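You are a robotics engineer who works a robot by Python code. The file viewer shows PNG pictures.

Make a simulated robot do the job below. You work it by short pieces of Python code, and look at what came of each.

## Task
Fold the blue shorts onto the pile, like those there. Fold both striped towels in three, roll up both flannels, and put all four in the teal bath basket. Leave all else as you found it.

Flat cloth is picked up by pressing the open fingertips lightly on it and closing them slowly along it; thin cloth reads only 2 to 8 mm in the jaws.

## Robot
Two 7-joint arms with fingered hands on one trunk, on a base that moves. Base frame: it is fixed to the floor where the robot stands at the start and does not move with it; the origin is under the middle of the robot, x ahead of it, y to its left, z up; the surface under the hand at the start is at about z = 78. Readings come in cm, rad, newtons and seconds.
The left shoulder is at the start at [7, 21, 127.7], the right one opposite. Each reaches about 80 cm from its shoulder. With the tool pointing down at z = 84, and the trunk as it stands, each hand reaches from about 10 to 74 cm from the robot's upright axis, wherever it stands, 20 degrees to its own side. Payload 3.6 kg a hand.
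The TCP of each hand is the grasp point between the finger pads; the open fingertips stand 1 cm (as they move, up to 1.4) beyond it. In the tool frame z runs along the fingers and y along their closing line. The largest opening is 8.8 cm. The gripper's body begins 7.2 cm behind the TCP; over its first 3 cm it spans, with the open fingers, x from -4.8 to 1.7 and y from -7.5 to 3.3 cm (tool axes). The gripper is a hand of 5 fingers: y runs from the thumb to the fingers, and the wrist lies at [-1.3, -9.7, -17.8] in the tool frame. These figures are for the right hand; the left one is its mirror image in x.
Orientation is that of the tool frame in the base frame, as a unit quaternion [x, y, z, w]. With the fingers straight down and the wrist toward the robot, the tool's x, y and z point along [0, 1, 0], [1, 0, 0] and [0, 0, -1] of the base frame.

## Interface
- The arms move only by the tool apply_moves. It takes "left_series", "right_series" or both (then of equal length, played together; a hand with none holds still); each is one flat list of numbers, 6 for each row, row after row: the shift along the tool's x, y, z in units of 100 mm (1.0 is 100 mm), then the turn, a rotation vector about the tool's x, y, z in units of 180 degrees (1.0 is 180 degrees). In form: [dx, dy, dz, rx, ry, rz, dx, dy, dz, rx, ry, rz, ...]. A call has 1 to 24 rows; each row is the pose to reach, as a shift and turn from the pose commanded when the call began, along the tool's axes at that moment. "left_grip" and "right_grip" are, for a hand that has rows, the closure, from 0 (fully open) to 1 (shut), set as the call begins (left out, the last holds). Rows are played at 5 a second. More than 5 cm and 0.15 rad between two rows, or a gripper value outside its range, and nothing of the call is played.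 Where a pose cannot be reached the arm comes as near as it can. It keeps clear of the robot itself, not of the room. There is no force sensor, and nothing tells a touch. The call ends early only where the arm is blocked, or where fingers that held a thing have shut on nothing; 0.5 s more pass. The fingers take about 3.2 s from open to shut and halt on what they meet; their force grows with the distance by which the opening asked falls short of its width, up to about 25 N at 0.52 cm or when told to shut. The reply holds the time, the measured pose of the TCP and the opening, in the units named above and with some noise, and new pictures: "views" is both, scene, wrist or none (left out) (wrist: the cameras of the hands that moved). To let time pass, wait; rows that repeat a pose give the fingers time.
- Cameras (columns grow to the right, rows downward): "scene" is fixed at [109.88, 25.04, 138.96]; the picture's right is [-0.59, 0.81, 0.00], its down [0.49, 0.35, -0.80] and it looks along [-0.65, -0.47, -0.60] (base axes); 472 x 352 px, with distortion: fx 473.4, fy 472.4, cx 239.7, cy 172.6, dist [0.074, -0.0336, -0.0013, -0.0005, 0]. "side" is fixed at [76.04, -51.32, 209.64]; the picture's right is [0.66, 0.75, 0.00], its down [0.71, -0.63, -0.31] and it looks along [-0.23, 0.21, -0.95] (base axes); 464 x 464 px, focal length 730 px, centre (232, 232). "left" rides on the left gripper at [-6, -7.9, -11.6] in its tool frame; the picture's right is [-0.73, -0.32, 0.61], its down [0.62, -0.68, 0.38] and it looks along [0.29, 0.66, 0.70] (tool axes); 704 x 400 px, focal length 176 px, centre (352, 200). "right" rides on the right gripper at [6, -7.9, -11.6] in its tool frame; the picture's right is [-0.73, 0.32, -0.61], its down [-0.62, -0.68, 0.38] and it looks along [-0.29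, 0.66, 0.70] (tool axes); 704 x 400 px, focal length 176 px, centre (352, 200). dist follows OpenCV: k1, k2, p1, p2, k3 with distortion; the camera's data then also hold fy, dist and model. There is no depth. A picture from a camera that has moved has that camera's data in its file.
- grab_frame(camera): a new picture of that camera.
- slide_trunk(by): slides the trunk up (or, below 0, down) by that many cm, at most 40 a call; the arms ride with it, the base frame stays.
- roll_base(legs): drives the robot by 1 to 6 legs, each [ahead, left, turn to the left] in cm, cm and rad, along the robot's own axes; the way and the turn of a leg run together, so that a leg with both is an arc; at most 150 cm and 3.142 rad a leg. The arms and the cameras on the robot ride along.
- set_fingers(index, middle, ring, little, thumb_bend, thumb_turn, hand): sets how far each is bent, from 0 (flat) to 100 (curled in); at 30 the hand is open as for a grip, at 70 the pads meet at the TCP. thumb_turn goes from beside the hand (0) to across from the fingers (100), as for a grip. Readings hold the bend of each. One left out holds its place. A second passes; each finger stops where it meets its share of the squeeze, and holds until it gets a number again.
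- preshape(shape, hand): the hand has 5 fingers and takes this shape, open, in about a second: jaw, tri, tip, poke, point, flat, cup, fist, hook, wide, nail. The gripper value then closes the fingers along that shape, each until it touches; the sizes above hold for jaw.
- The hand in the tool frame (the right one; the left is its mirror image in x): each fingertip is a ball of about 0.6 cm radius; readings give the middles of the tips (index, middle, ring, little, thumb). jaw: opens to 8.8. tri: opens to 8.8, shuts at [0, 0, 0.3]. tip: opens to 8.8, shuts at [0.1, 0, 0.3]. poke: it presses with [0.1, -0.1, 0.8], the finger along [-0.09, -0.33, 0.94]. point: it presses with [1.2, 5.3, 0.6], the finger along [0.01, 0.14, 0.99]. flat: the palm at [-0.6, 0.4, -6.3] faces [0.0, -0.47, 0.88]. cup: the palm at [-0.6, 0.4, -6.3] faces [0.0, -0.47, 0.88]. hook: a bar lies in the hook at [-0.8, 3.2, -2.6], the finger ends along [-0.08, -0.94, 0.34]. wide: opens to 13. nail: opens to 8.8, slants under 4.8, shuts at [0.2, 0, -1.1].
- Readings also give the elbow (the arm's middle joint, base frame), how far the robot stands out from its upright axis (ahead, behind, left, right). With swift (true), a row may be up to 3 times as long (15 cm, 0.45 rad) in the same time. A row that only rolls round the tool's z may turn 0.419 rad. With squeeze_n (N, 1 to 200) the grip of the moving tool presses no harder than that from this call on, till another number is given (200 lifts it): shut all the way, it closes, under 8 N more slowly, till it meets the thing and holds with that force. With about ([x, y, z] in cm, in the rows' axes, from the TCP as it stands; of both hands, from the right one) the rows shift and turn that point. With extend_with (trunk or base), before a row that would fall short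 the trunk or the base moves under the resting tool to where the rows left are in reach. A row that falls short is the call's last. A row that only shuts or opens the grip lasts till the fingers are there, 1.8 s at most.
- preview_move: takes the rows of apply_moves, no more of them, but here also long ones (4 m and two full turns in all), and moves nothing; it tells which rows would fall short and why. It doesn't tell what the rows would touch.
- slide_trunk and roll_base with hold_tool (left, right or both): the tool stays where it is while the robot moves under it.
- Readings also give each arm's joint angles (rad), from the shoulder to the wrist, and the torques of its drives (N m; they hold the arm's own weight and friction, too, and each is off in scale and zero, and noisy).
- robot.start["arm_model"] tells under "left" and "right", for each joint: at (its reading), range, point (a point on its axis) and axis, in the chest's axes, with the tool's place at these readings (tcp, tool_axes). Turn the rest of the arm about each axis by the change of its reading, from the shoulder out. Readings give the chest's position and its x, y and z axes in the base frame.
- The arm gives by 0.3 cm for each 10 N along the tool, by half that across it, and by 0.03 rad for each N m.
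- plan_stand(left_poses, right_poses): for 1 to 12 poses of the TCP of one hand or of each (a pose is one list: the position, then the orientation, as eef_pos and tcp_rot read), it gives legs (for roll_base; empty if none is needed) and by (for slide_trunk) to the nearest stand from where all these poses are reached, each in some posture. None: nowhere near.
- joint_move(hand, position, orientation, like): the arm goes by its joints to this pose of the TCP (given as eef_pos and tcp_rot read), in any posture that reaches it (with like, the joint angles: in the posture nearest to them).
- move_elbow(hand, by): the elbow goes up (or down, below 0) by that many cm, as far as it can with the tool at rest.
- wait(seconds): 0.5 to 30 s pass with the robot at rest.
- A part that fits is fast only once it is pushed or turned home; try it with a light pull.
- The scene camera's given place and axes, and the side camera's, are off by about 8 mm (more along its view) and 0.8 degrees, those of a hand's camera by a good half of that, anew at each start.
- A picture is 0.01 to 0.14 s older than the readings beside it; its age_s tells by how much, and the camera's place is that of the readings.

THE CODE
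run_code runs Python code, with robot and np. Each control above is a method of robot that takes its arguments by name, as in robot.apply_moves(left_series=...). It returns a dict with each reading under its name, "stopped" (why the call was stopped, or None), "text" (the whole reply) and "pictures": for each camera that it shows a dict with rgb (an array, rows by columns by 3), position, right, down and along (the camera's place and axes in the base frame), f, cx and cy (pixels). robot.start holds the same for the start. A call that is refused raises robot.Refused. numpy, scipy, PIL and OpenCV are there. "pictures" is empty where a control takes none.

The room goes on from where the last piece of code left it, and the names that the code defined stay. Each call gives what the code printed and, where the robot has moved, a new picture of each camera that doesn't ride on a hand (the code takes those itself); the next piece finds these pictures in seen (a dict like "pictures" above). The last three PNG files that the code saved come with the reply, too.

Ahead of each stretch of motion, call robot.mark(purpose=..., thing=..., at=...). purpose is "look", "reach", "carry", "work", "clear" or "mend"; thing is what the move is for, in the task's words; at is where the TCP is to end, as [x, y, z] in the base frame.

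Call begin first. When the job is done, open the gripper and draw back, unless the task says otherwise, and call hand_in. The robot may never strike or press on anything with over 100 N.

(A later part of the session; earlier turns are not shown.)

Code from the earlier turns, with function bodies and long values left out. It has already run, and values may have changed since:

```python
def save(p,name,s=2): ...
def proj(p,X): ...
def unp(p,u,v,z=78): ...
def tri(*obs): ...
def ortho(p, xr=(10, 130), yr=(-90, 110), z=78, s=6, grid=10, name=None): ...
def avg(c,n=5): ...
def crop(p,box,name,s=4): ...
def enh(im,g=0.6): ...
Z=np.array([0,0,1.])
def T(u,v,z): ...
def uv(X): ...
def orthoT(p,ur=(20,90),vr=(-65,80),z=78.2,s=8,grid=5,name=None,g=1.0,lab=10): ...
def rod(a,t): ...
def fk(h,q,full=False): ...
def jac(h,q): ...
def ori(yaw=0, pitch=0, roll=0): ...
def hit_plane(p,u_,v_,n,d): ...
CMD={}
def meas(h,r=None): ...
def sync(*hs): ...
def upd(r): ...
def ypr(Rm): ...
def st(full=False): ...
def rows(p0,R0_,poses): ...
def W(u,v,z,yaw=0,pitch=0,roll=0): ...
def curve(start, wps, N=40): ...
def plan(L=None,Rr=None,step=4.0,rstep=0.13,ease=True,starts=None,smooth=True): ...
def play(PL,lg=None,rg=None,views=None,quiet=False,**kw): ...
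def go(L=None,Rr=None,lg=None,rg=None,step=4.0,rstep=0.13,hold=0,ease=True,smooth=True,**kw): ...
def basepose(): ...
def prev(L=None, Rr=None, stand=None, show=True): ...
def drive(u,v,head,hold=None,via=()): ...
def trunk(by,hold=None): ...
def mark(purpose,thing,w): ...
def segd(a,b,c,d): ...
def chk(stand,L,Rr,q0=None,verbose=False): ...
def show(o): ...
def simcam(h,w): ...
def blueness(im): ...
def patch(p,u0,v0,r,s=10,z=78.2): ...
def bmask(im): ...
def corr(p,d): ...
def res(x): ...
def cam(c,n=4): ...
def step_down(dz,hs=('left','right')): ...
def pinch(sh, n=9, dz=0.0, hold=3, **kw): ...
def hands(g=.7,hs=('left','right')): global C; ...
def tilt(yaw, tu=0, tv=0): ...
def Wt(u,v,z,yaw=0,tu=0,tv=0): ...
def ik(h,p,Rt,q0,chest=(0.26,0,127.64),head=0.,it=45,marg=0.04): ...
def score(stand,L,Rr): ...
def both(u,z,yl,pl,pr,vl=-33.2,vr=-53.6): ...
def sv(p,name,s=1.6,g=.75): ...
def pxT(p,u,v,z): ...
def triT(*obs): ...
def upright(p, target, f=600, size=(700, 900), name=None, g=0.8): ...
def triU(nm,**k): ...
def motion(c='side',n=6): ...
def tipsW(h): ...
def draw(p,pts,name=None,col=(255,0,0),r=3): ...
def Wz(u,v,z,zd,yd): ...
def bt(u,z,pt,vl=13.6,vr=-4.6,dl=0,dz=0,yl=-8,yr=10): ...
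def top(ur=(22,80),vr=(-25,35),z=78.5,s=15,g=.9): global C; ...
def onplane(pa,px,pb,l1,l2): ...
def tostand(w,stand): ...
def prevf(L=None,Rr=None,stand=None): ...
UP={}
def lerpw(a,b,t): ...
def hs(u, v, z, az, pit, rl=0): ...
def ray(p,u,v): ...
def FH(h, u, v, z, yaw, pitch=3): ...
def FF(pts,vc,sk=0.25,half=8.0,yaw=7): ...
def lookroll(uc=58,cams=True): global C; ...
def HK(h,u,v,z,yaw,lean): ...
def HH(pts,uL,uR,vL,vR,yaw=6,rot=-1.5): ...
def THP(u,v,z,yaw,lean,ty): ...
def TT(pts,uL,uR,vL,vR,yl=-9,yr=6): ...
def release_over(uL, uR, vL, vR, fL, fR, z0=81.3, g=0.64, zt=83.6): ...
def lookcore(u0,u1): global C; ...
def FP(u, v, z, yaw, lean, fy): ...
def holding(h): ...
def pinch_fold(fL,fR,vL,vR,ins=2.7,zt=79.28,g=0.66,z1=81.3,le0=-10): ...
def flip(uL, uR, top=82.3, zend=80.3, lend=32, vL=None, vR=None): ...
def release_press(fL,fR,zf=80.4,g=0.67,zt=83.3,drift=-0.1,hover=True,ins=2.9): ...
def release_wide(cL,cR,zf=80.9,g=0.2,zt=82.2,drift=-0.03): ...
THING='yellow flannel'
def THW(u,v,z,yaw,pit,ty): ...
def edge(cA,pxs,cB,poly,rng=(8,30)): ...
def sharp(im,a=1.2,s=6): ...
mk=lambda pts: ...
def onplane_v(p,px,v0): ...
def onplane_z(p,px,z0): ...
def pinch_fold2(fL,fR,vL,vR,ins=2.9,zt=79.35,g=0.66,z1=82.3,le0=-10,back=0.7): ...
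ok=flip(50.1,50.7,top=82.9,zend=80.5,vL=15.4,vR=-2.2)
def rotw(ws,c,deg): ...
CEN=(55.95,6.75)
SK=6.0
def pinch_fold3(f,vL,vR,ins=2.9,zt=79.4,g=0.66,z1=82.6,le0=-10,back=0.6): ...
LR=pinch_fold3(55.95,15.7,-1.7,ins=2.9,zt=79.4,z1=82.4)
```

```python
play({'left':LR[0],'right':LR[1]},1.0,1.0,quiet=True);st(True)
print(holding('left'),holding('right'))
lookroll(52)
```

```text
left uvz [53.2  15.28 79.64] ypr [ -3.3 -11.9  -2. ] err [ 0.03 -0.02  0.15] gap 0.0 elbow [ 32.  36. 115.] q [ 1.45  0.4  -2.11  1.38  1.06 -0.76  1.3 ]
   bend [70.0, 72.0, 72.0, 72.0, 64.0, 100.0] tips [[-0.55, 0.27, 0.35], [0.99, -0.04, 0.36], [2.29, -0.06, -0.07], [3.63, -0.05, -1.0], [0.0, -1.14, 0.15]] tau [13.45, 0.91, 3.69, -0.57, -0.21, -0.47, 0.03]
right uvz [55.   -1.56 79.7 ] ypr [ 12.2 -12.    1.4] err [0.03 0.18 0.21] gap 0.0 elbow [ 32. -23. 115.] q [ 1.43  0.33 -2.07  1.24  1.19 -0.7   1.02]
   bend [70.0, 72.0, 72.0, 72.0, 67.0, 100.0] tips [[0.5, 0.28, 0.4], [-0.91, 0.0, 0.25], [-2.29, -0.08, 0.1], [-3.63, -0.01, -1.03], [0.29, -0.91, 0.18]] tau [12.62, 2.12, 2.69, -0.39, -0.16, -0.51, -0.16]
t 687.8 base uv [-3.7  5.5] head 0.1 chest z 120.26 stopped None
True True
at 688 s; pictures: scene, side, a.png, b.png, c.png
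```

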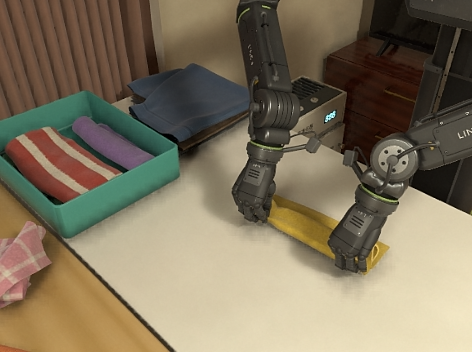

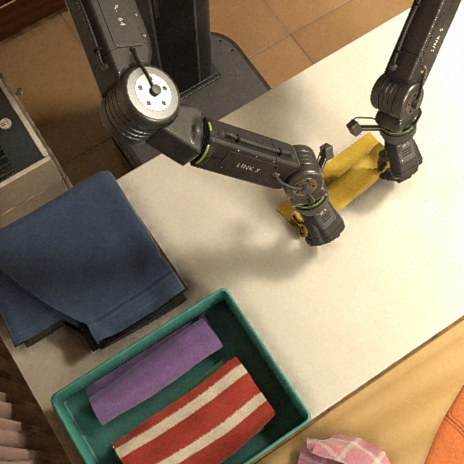

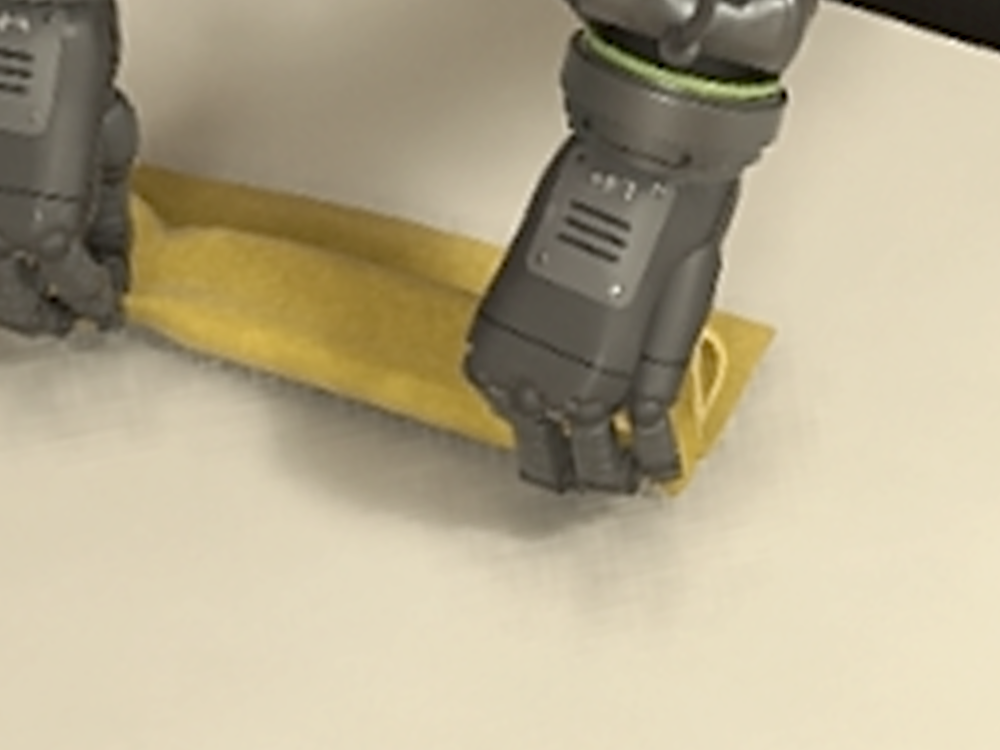

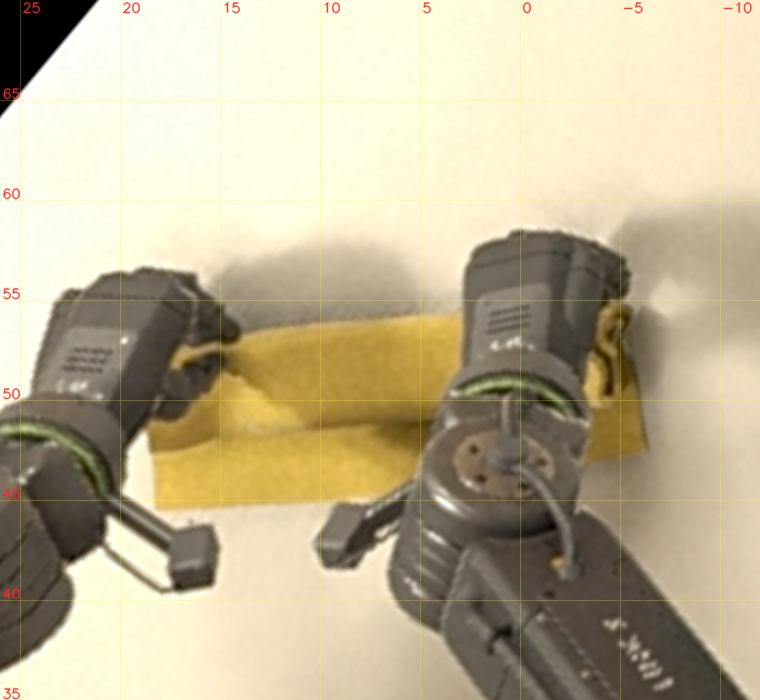

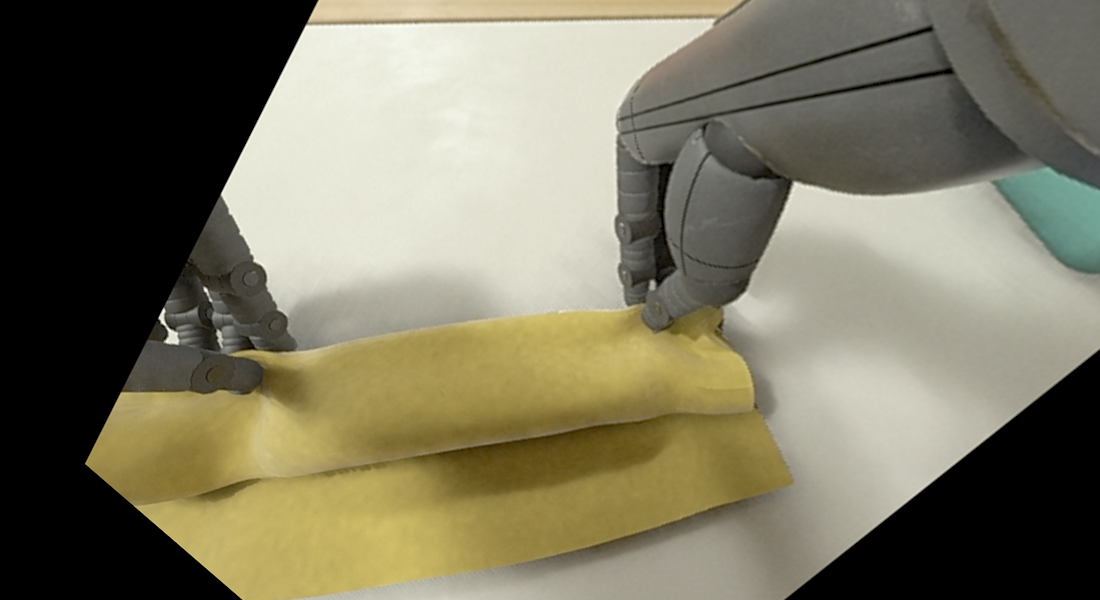

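```python
def flip3(d,top=83.3,zend=80.8,lend=32,sk=6):
    out={};a=np.radians(sk)
    for h,yw in(('left',-9+sk),('right',6+sk)):
        p=uv(CMD[h][0]);dd=d[h];w=[]
        for f,zz,lf in((0.07,79.4+(top-79.4)*.55,.13),(0.29,top-.2,.36),(0.57,top,.61),(0.84,zend+(top-zend)*.6,.86),(1,zend,1)):
            w.append(Wt(p[0]-dd*f*np.cos(a),p[1]-dd*f*np.sin(a),zz,yw,-12+(lend+12)*lf))
        out[h]=w
    t=prevf(out['left'],out['right']);print(t)
    if t!='ok':return False
    mark('work',THING,out['left'][-1])
    go(out['left'],out['right'],step=1.0,rstep=0.09,quiet=True);st(True);return True
ok=flip3({'left':8.6,'right':8.8},top=83.3,zend=80.7)
print(ok,holding('left'),holding('right'))
lookroll(48)
```

```text
ok
left uvz [44.55 14.47 80.73] ypr [-3.5 31.8  1.9] err [-0.07  0.07  0.03] gap 0.0 elbow [ 26.  42. 105.] q [ 1.03  0.58 -2.    1.91 -0.41 -1.42  1.97]
   bend [69.0, 71.0, 72.0, 72.0, 66.0, 100.0] tips [[-0.61, 0.29, 0.45], [1.02, 0.01, 0.4], [2.28, -0.23, -0.02], [3.63, -0.05, -1.0], [0.01, -0.89, 0.18]] tau [8.74, 1.81, 3.61, 2.05, -0.13, -0.33, 0.07]
right uvz [46.12 -2.56 80.86] ypr [14.1 31.4 -7.5] err [-0.09  0.1   0.16] gap 0.0 elbow [ 27. -30. 107.] q [ 1.11  0.59 -2.06  1.88 -0.41 -1.28  1.91]
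   bend [70.0, 72.0, 72.0, 72.0, 68.0, 100.0] tips [[0.6, 0.29, 0.46], [-0.85, -0.05, 0.34], [-2.33, -0.15, 0.01], [-3.63, -0.01, -1.03], [0.23, -0.83, 0.14]] tau [9.4, 2.07, 2.97, 1.83, -0.21, -0.54, -0.21]
t 691.1 base uv [-3.7  5.5] head 0.1 chest z 120.35 stopped None
True True True
at 691 s; pictures: scene, side, a.png, b.png, c.png
```

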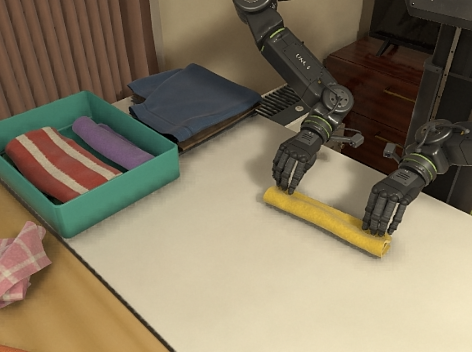

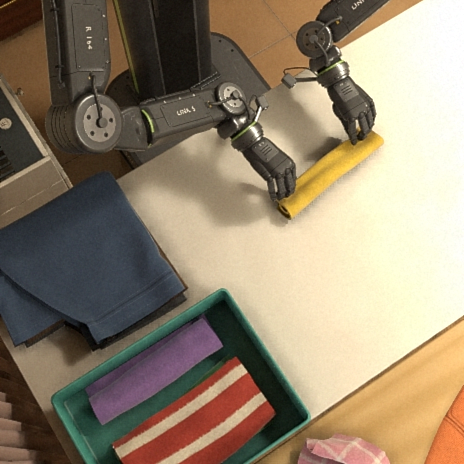

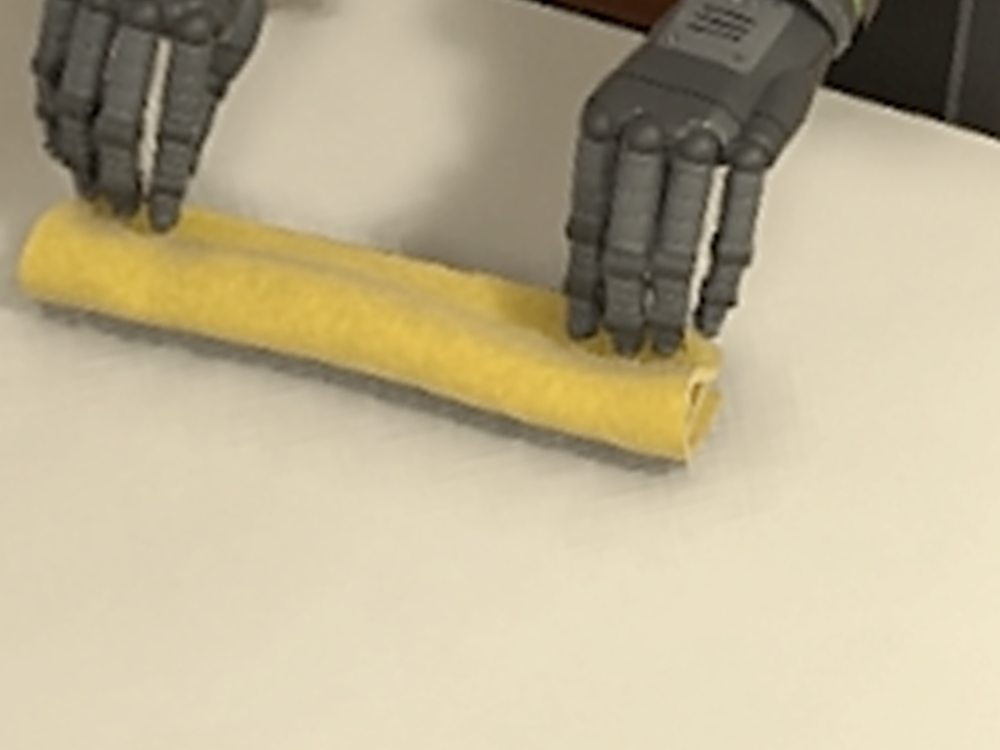

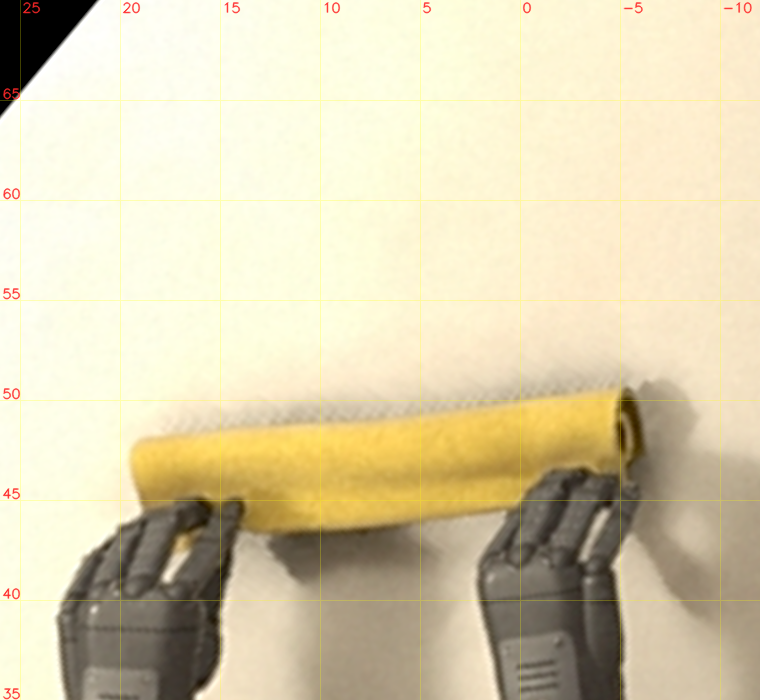

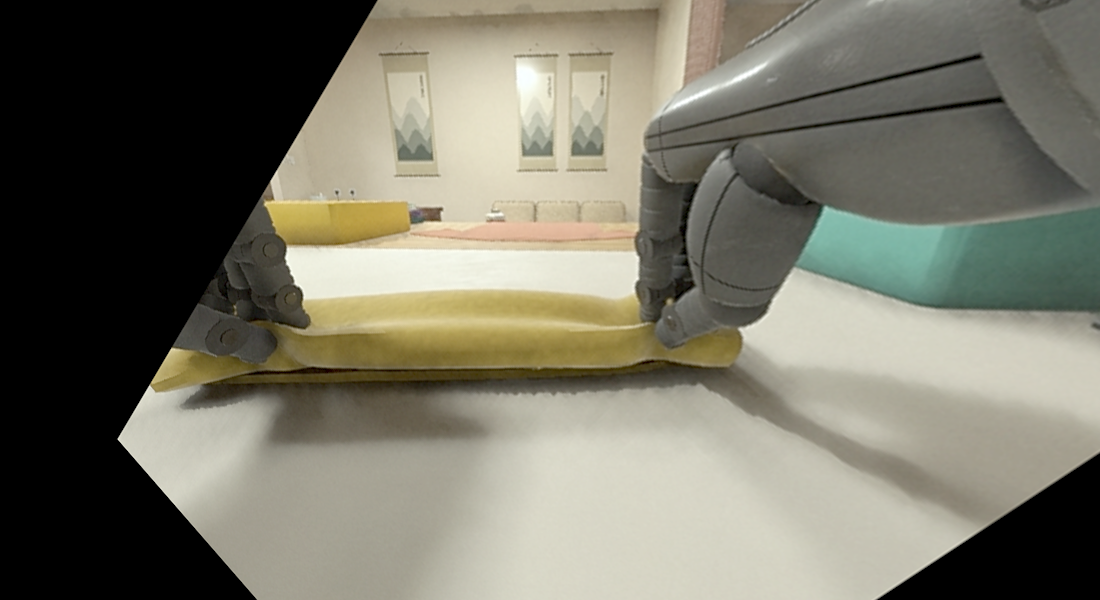

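```python
def release_wide2(cL,cR,sk=6,zf=80.9,g=0.2,zt=82.4,drift=-0.03):
    PL={};HV={}
    for h,yw,cu in(('left',-9+sk,cL),('right',6+sk,cR)):
        p,Rm=CMD[h];c=uv(p+Rm@np.array([0,.5,.3]));le0=np.degrees(np.arccos(-Rm[2,2]))
        seq=[(0.7,.88),(1.0,.65),(1.3,.42),(1.6,.25),(1.85,.12),(2.1,0.05)]
        PL[h]=[FP(c[0]+drift*(i+1),c[1],c[2]+(zf-c[2])*min(1,(i+1)/3),yw,13+(le0-13)*k,fy) for i,(fy,k) in enumerate(seq)]
        ue=c[0]+drift*6;v_=uv(p)[1]
        HV[h]=[FP(ue+.1,c[1],zf+1.0,yw,15,2.4),FP(ue+.6,c[1],zf+1.9,yw,16,2.7),FP(ue+1.4,c[1],zf+2.4,yw,15,3.0)]
        a=HV[h][-1];b=Wt(cu[0],cu[1],zt,yw,6)
        HV[h]+=[lerpw(a,b,t) for t in(.25,.5,.75,1)]
    t=prevf(PL['left']+HV['left'],PL['right']+HV['right']);print(t)
    if t!='ok':return
    mark('reach',THING,HV['left'][-1])
    play({h:PL[h]+HV[h] for h in PL},g,g)
release_wide2((46.6,14.7),(48.4,-1.9))
lookroll(48)
```

```text
ok
left uvz [46.54 14.76 82.38] ypr [-2.8  6.1  0.2] err [-0.06  0.06 -0.02] gap 7.2 elbow [ 27.  43. 110.] q [ 1.18  0.64 -1.81  1.9   0.29 -1.18  1.63]
right uvz [48.4  -1.77 82.45] ypr [12.1  5.8 -1.4] err [-0.    0.13  0.05] gap 7.26 elbow [ 29. -29. 113.] q [ 1.35  0.57 -2.    1.82  0.36 -0.99  1.61]
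t 694.4 base uv [-3.7  5.5] head 0.1 chest z 120.37 stopped None
at 694 s; pictures: scene, side, a.png, b.png, c.png
```

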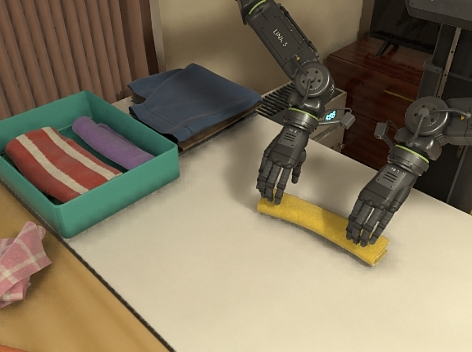

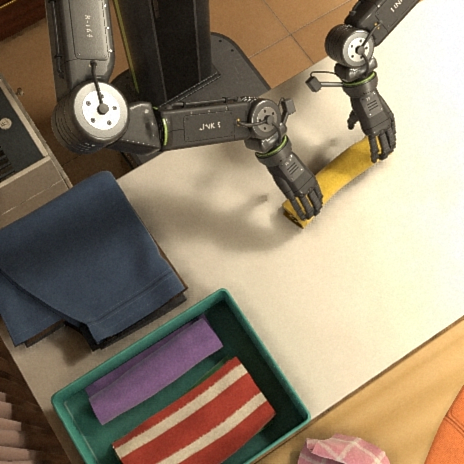

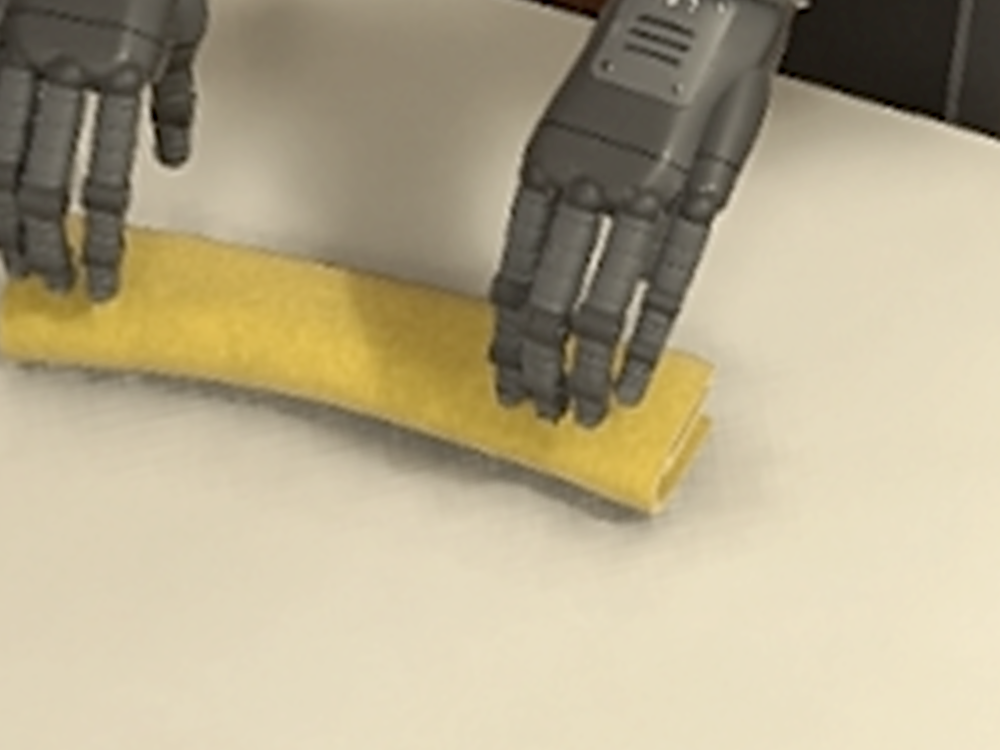

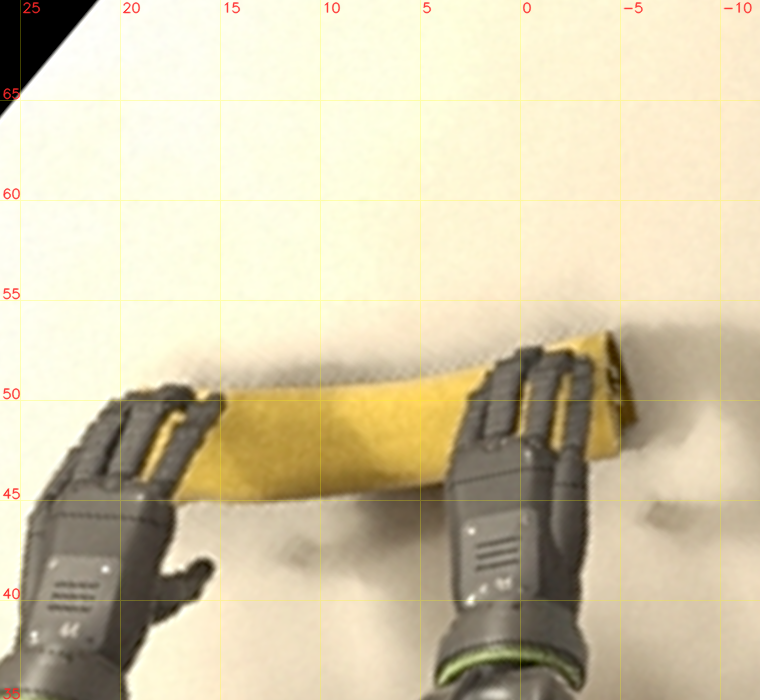

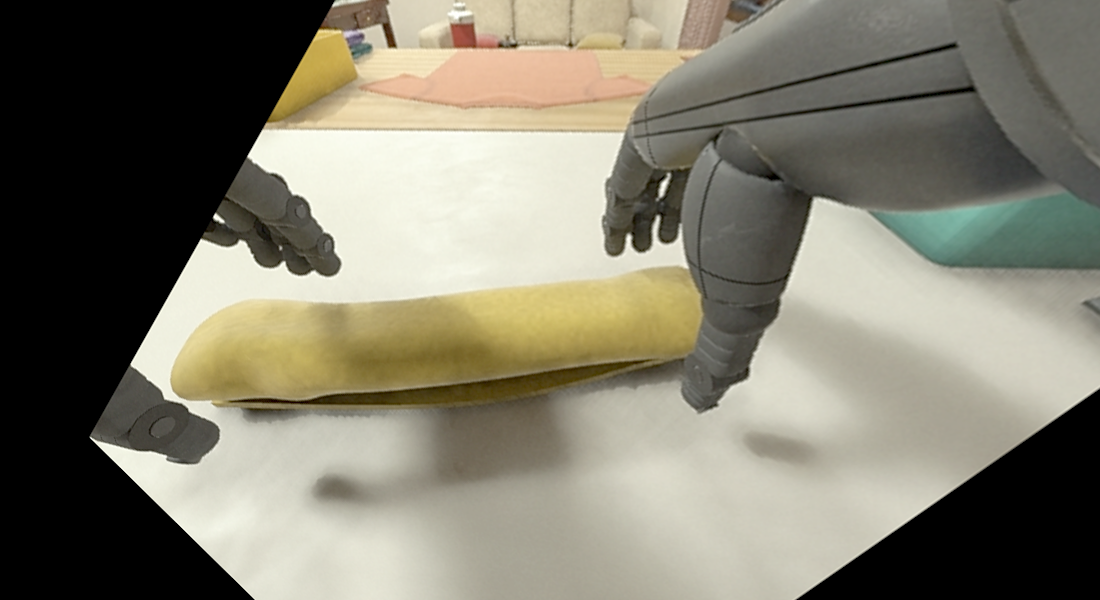

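```python
C={c:cam(c,4) for c in ('scene','side')}
orthoT(C['side'],(50,88),(-64,-18),z=81,s=20,name='a.png',g=.8)
UP['scene']=upright(C['scene'],T(68,-41,81),f=2600,size=(1100,750),name='b.png')
UP['side']=upright(C['side'],T(50,-4,80),f=9000,size=(900,750),name='c.png',g=.8)
```

```text
at 694 s; pictures: a.png, b.png, c.png
```

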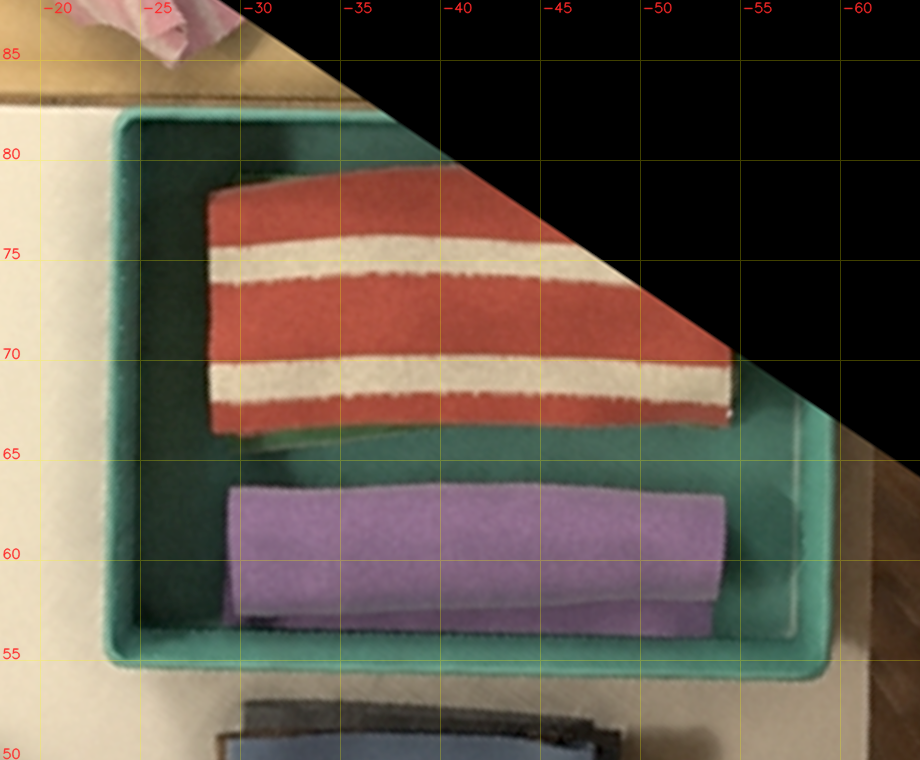

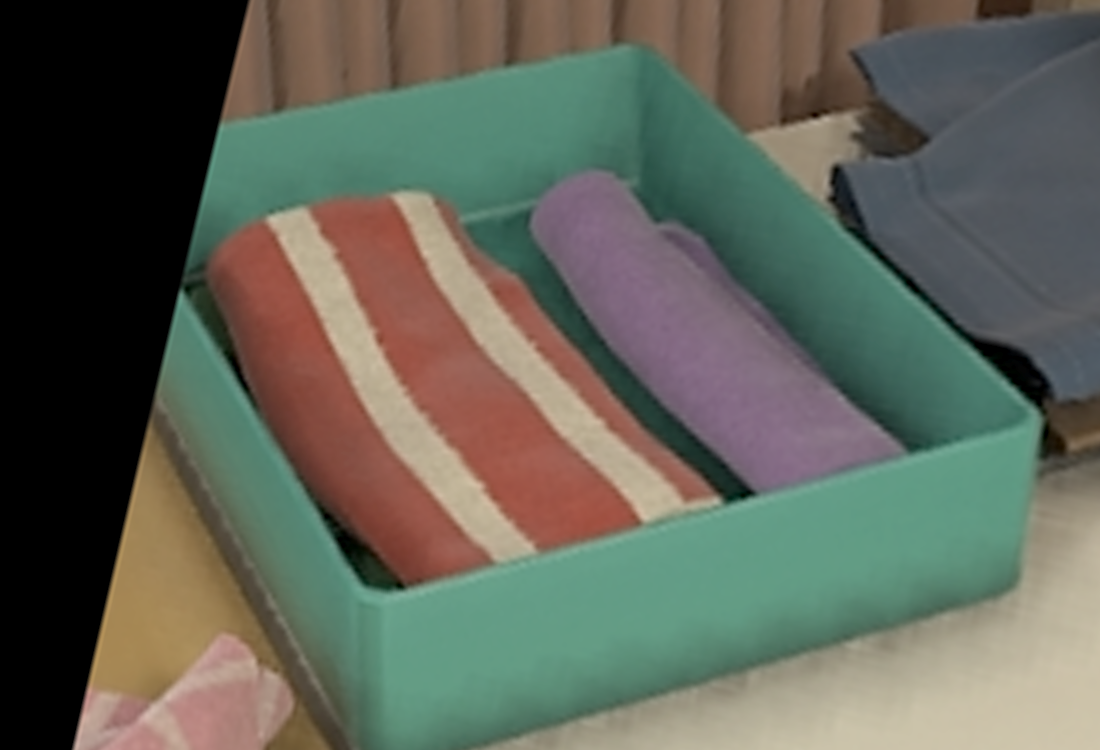

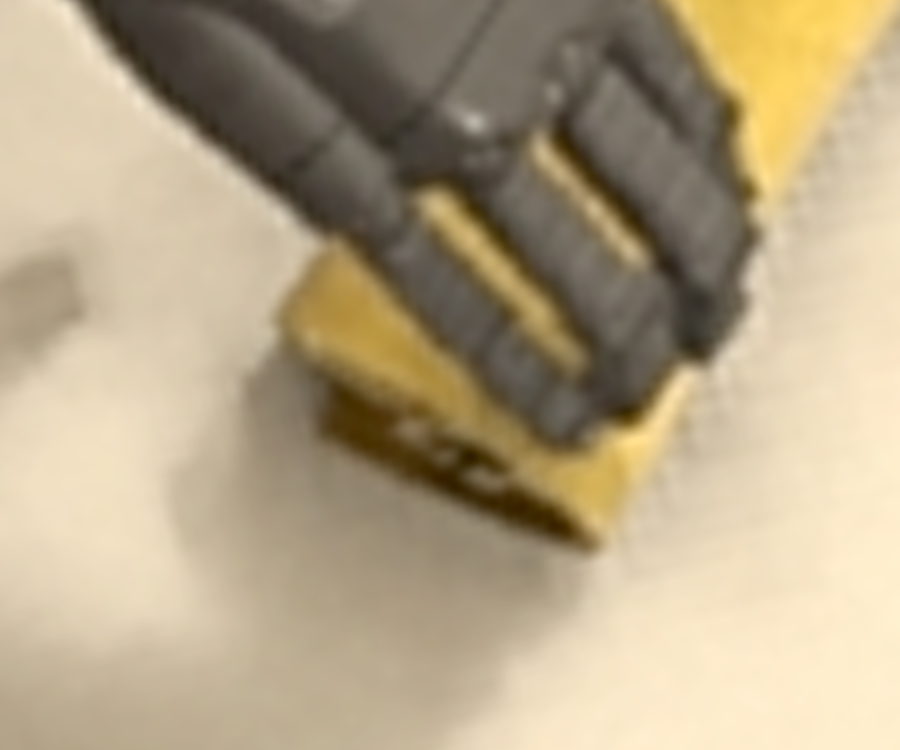

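```python
cL=(47.9,15.2);cR=(49.75,-1.3)
L=[Wt(cL[0]+.15,cL[1],81.6,-5,3),Wt(cL[0],cL[1],79.1,-5,1)]
Rr=[Wt(cR[0]+.15,cR[1],81.6,12,3),Wt(cR[0],cR[1],79.1,12,1)]
t=prevf(L,Rr);print(t)
if t=='ok':
    mark('reach',THING,L[-1])
    go(L,Rr,lg=0.15,rg=0.15,step=1.2,quiet=True)
    for h in('left','right'):print(h,[uv(x).round(1).tolist() for x in tipsW(h)])
    lookroll(48)
```

```text
ok
left [[52.1, 14.5, 78.7], [52.3, 15.9, 78.7], [52.4, 17.2, 79.1], [52.6, 18.5, 80.4], [43.6, 15.7, 78.7]]
right [[53.9, 0.2, 78.7], [54.2, -1.3, 78.9], [54.6, -2.6, 79.3], [54.8, -3.8, 80.7], [45.4, -2.1, 78.8]]
at 696 s; pictures: scene, side, a.png, b.png, c.png
```

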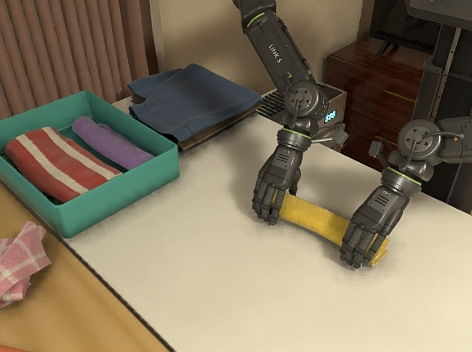

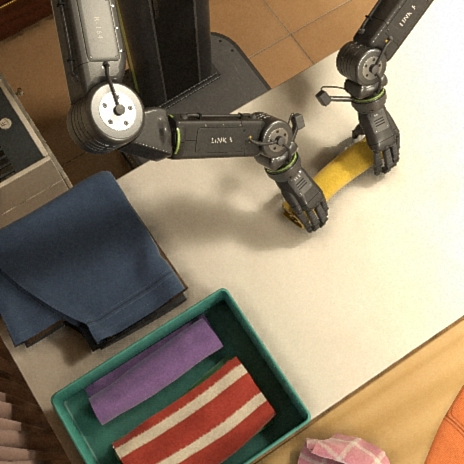

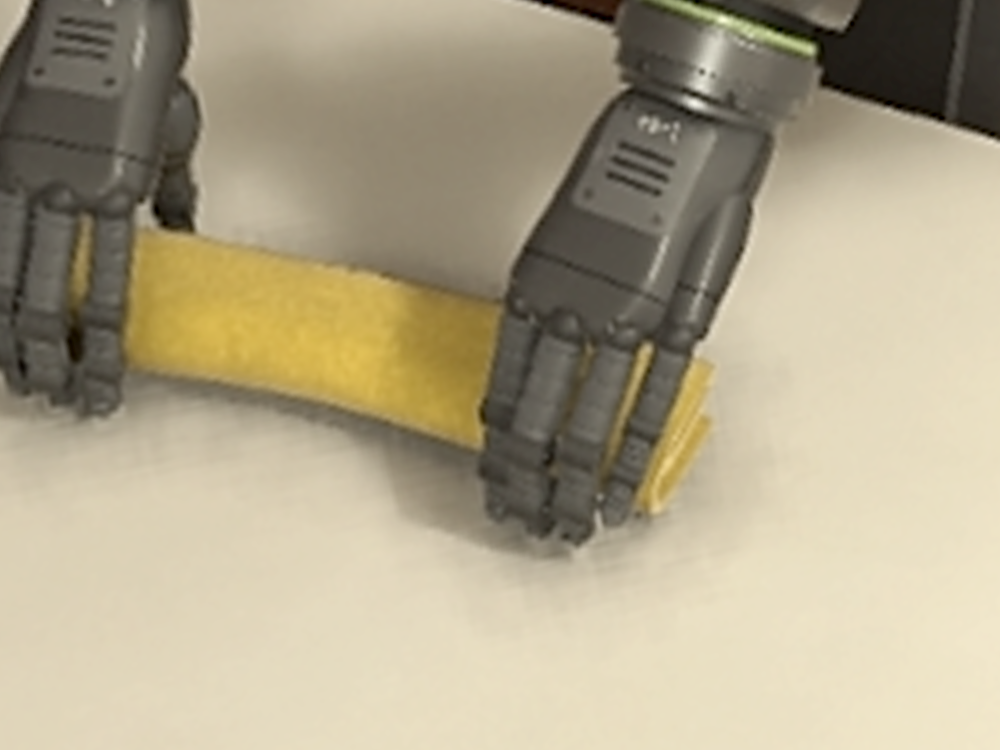

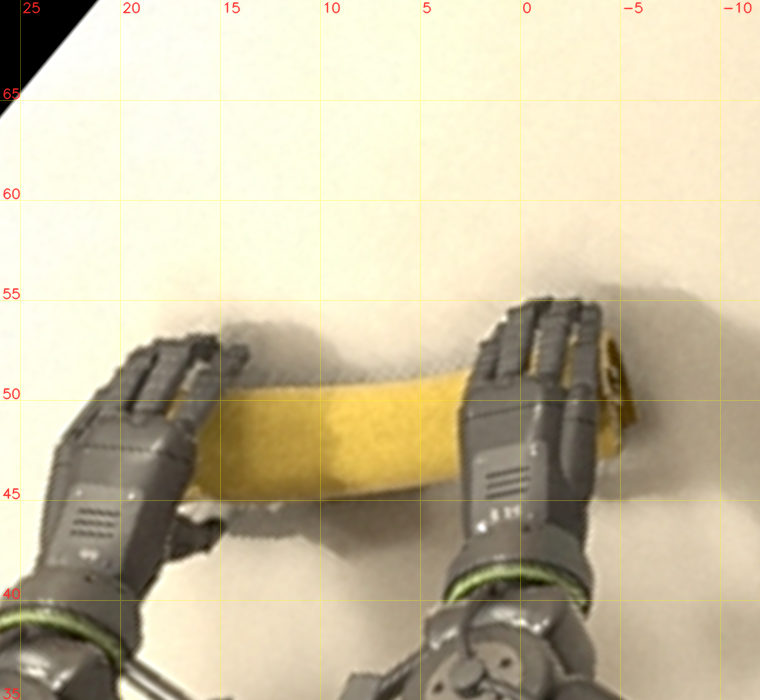

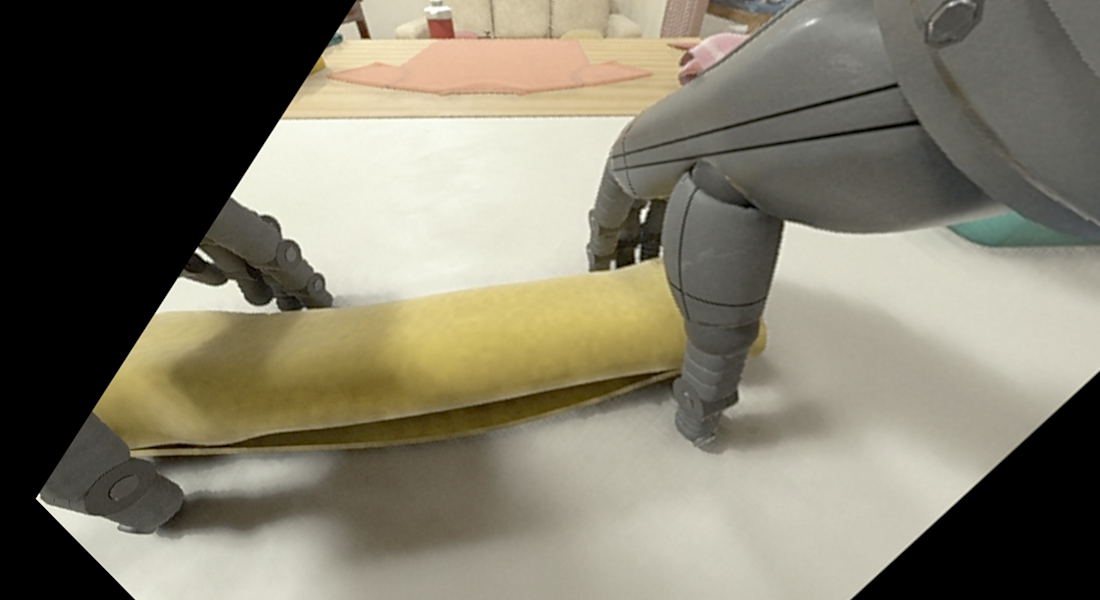

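```python
Lc=[Wt(cL[0],cL[1],79.1,-5,1)]*10;Rc=[Wt(cR[0],cR[1],79.1,12,1)]*10
play({'left':Lc,'right':Rc},0.82,0.82,quiet=True);st(True)
lookroll(48)
```

```text
left uvz [47.88 15.29 79.16] ypr [-4.8  1.  -0.1] err [-0.02  0.09  0.06] gap 0.68 elbow [ 27.  42. 109.] q [ 1.16  0.6  -1.81  1.74  0.4  -1.04  1.52]
   bend [68.0, 69.0, 71.0, 71.0, 65.0, 100.0] tips [[-0.57, 0.78, 0.22], [0.88, 0.62, 0.24], [2.28, 0.36, 0.15], [3.64, 0.38, -1.07], [-0.19, -1.35, 0.27]] tau [11.46, 0.81, 4.71, 1.38, -0.15, -0.19, 0.06]
right uvz [49.77 -1.17 79.25] ypr [11.9  1.  -0.2] err [0.02 0.13 0.15] gap 0.59 elbow [ 30. -27. 112.] q [ 1.31  0.5  -1.99  1.64  0.48 -0.87  1.53]
   bend [66.0, 68.0, 71.0, 72.0, 62.0, 100.0] tips [[0.47, 0.78, 0.45], [-0.85, 0.69, 0.34], [-2.36, 0.22, 0.06], [-3.59, 0.09, -0.91], [0.0, -1.88, 0.42]] tau [12.31, 1.47, 4.44, 1.11, -0.2, -0.25, -0.11]
t 699.6 base uv [-3.7  5.5] head 0.1 chest z 120.37 stopped None
at 700 s; pictures: scene, side, a.png, b.png, c.png
```

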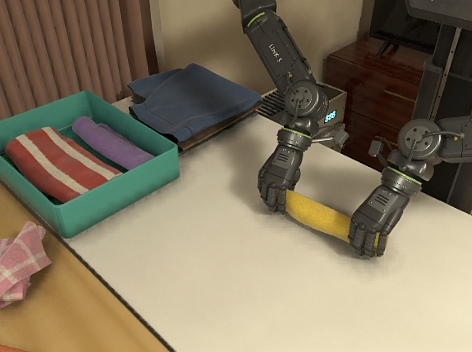

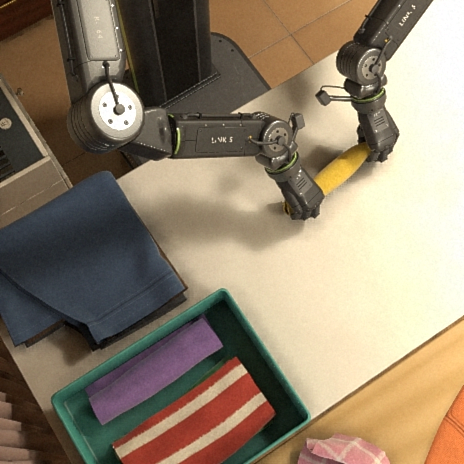

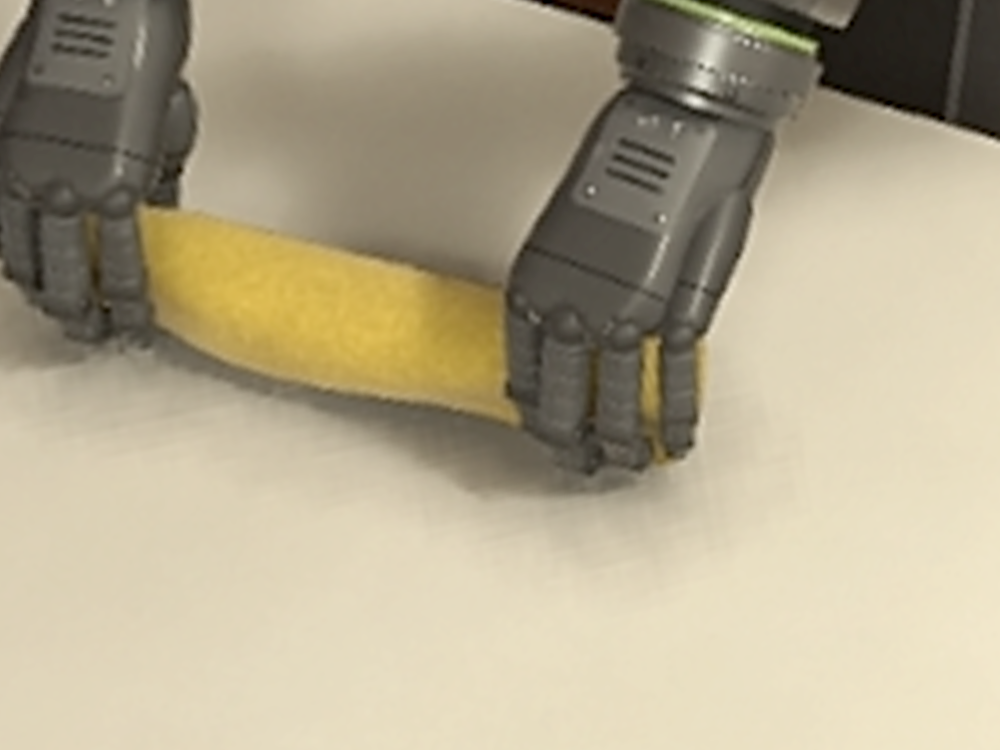

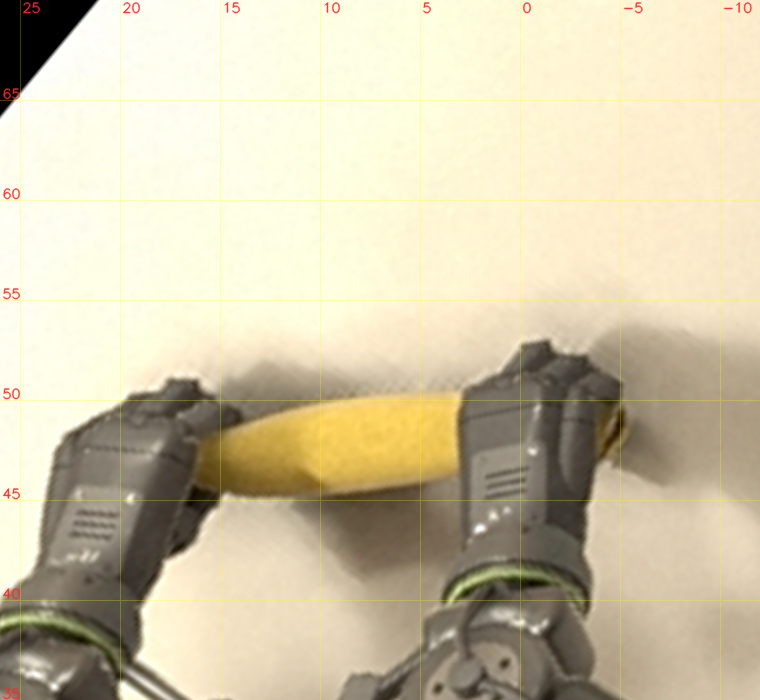

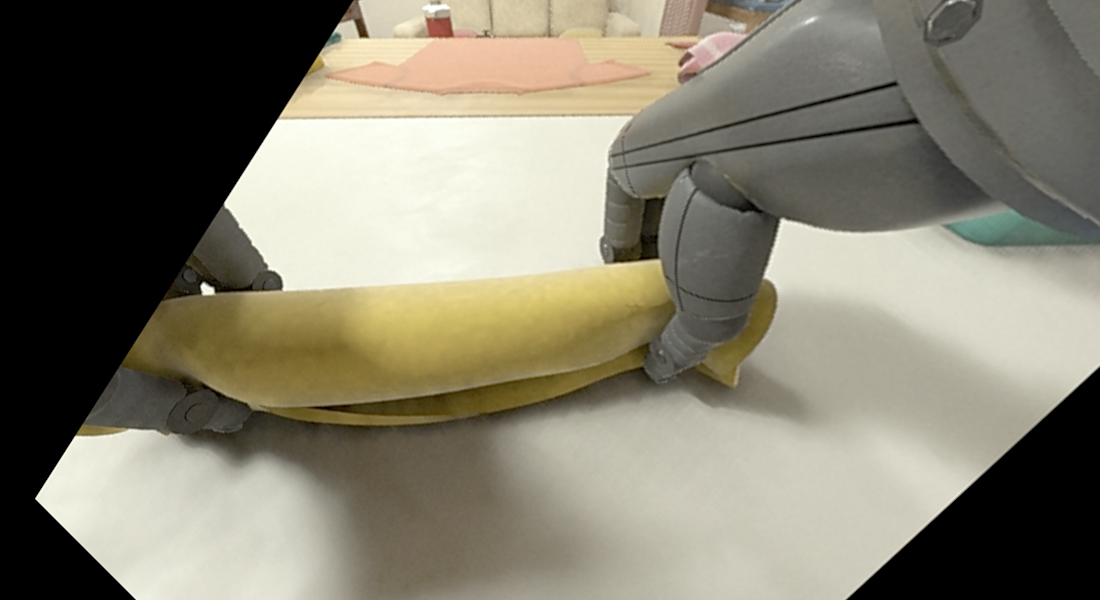

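```python
STAND=(14,-7,-20,120.3)
vLb,vRb=-33.7,-50.3
carryL=tostand([Wt(62,vLb,93.5,-11,0)],STAND);carryR=tostand([Wt(62,vRb,93.5,5,0)],STAND)
print(uv(carryL[0][0]).round(1),ypr(carryL[0][1]).round(1),uv(carryR[0][0]).round(1),ypr(carryR[0][1]).round(1))
upL=[Wt(cL[0]+.3,cL[1],84,-4.5,1)]+carryL;upR=[Wt(cR[0]+.3,cR[1],84,12,1)]+carryR
print(prevf(upL,upR))
for le in (-10,0,8):
    dl=tostand([Wt(62.5,vLb,86,-11,le*.5),Wt(64.2,vLb,80.3,-11,le)],STAND);dr=tostand([Wt(62.5,vRb,86,5,le*.5),Wt(64.2,vRb,80.3,5,le)],STAND)
    print(le,prevf(upL+dl,upR+dr))
```

```text
[50.5 -3.1 93.6] [ 9.1 -0.   0. ] [ 56.2 -18.7  93.6] [25.1 -0.   0. ]
ok
-10 ok
0 ok
8 ok
at 700 s; pictures: scene, side
```

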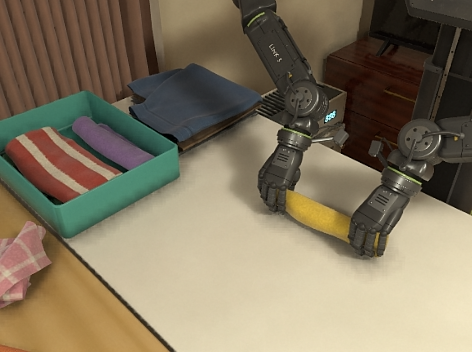

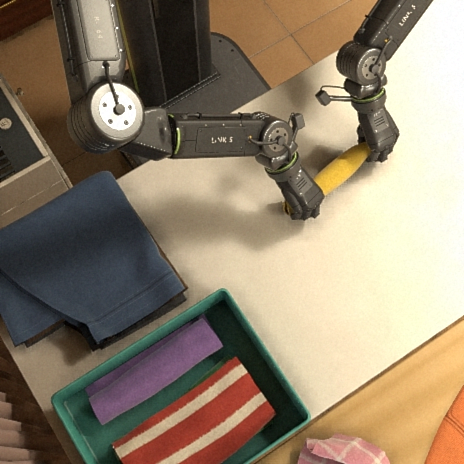

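```python
mark('carry',THING,Wt(64.2,vLb,80.5))
go(upL,upR,step=2.6,quiet=True);st(True)
C={c:cam(c,2) for c in ('right','scene')}
UP['right']=upright(C['right'],(meas('left')[0]+meas('right')[0])/2+np.array([0,0,1.]),f=330,size=(1100,600),name='c.png',g=.6)
```

```text
left uvz [50.53 -3.02 93.59] ypr [ 8.9 -0.  -0.2] err [-0.01  0.06  0.02] gap 0.29 elbow [ 34.  23. 122.] q [ 1.64 -0.02 -1.95  1.45  1.02 -1.29  1.81]
   bend [68.0, 70.0, 71.0, 72.0, 65.0, 100.0] tips [[-0.59, 0.59, 0.41], [0.89, 0.56, 0.38], [2.33, 0.17, 0.11], [3.56, 0.03, -1.06], [0.01, -1.45, 0.3]] tau [14.99, 0.9, 5.61, -0.89, -0.43, -0.26, 0.13]
right uvz [ 56.32 -18.6   93.63] ypr [24.8  0.1 -0.2] err [0.07 0.07 0.06] gap 0.16 elbow [ 24. -37. 123.] q [ 1.75  0.89 -2.11  1.58  1.43 -0.54  0.39]
   bend [67.0, 70.0, 71.0, 72.0, 69.0, 100.0] tips [[0.53, 0.67, 0.45], [-0.9, 0.44, 0.34], [-2.27, -0.09, 0.02], [-3.5, 0.02, -0.94], [0.19, -1.96, 0.41]] tau [12.5, -0.69, 5.93, -0.94, -0.19, 0.31, -0.09]
t 703.3 base uv [-3.7  5.5] head 0.1 chest z 120.53 stopped None
at 703 s; pictures: scene, side, c.png
```

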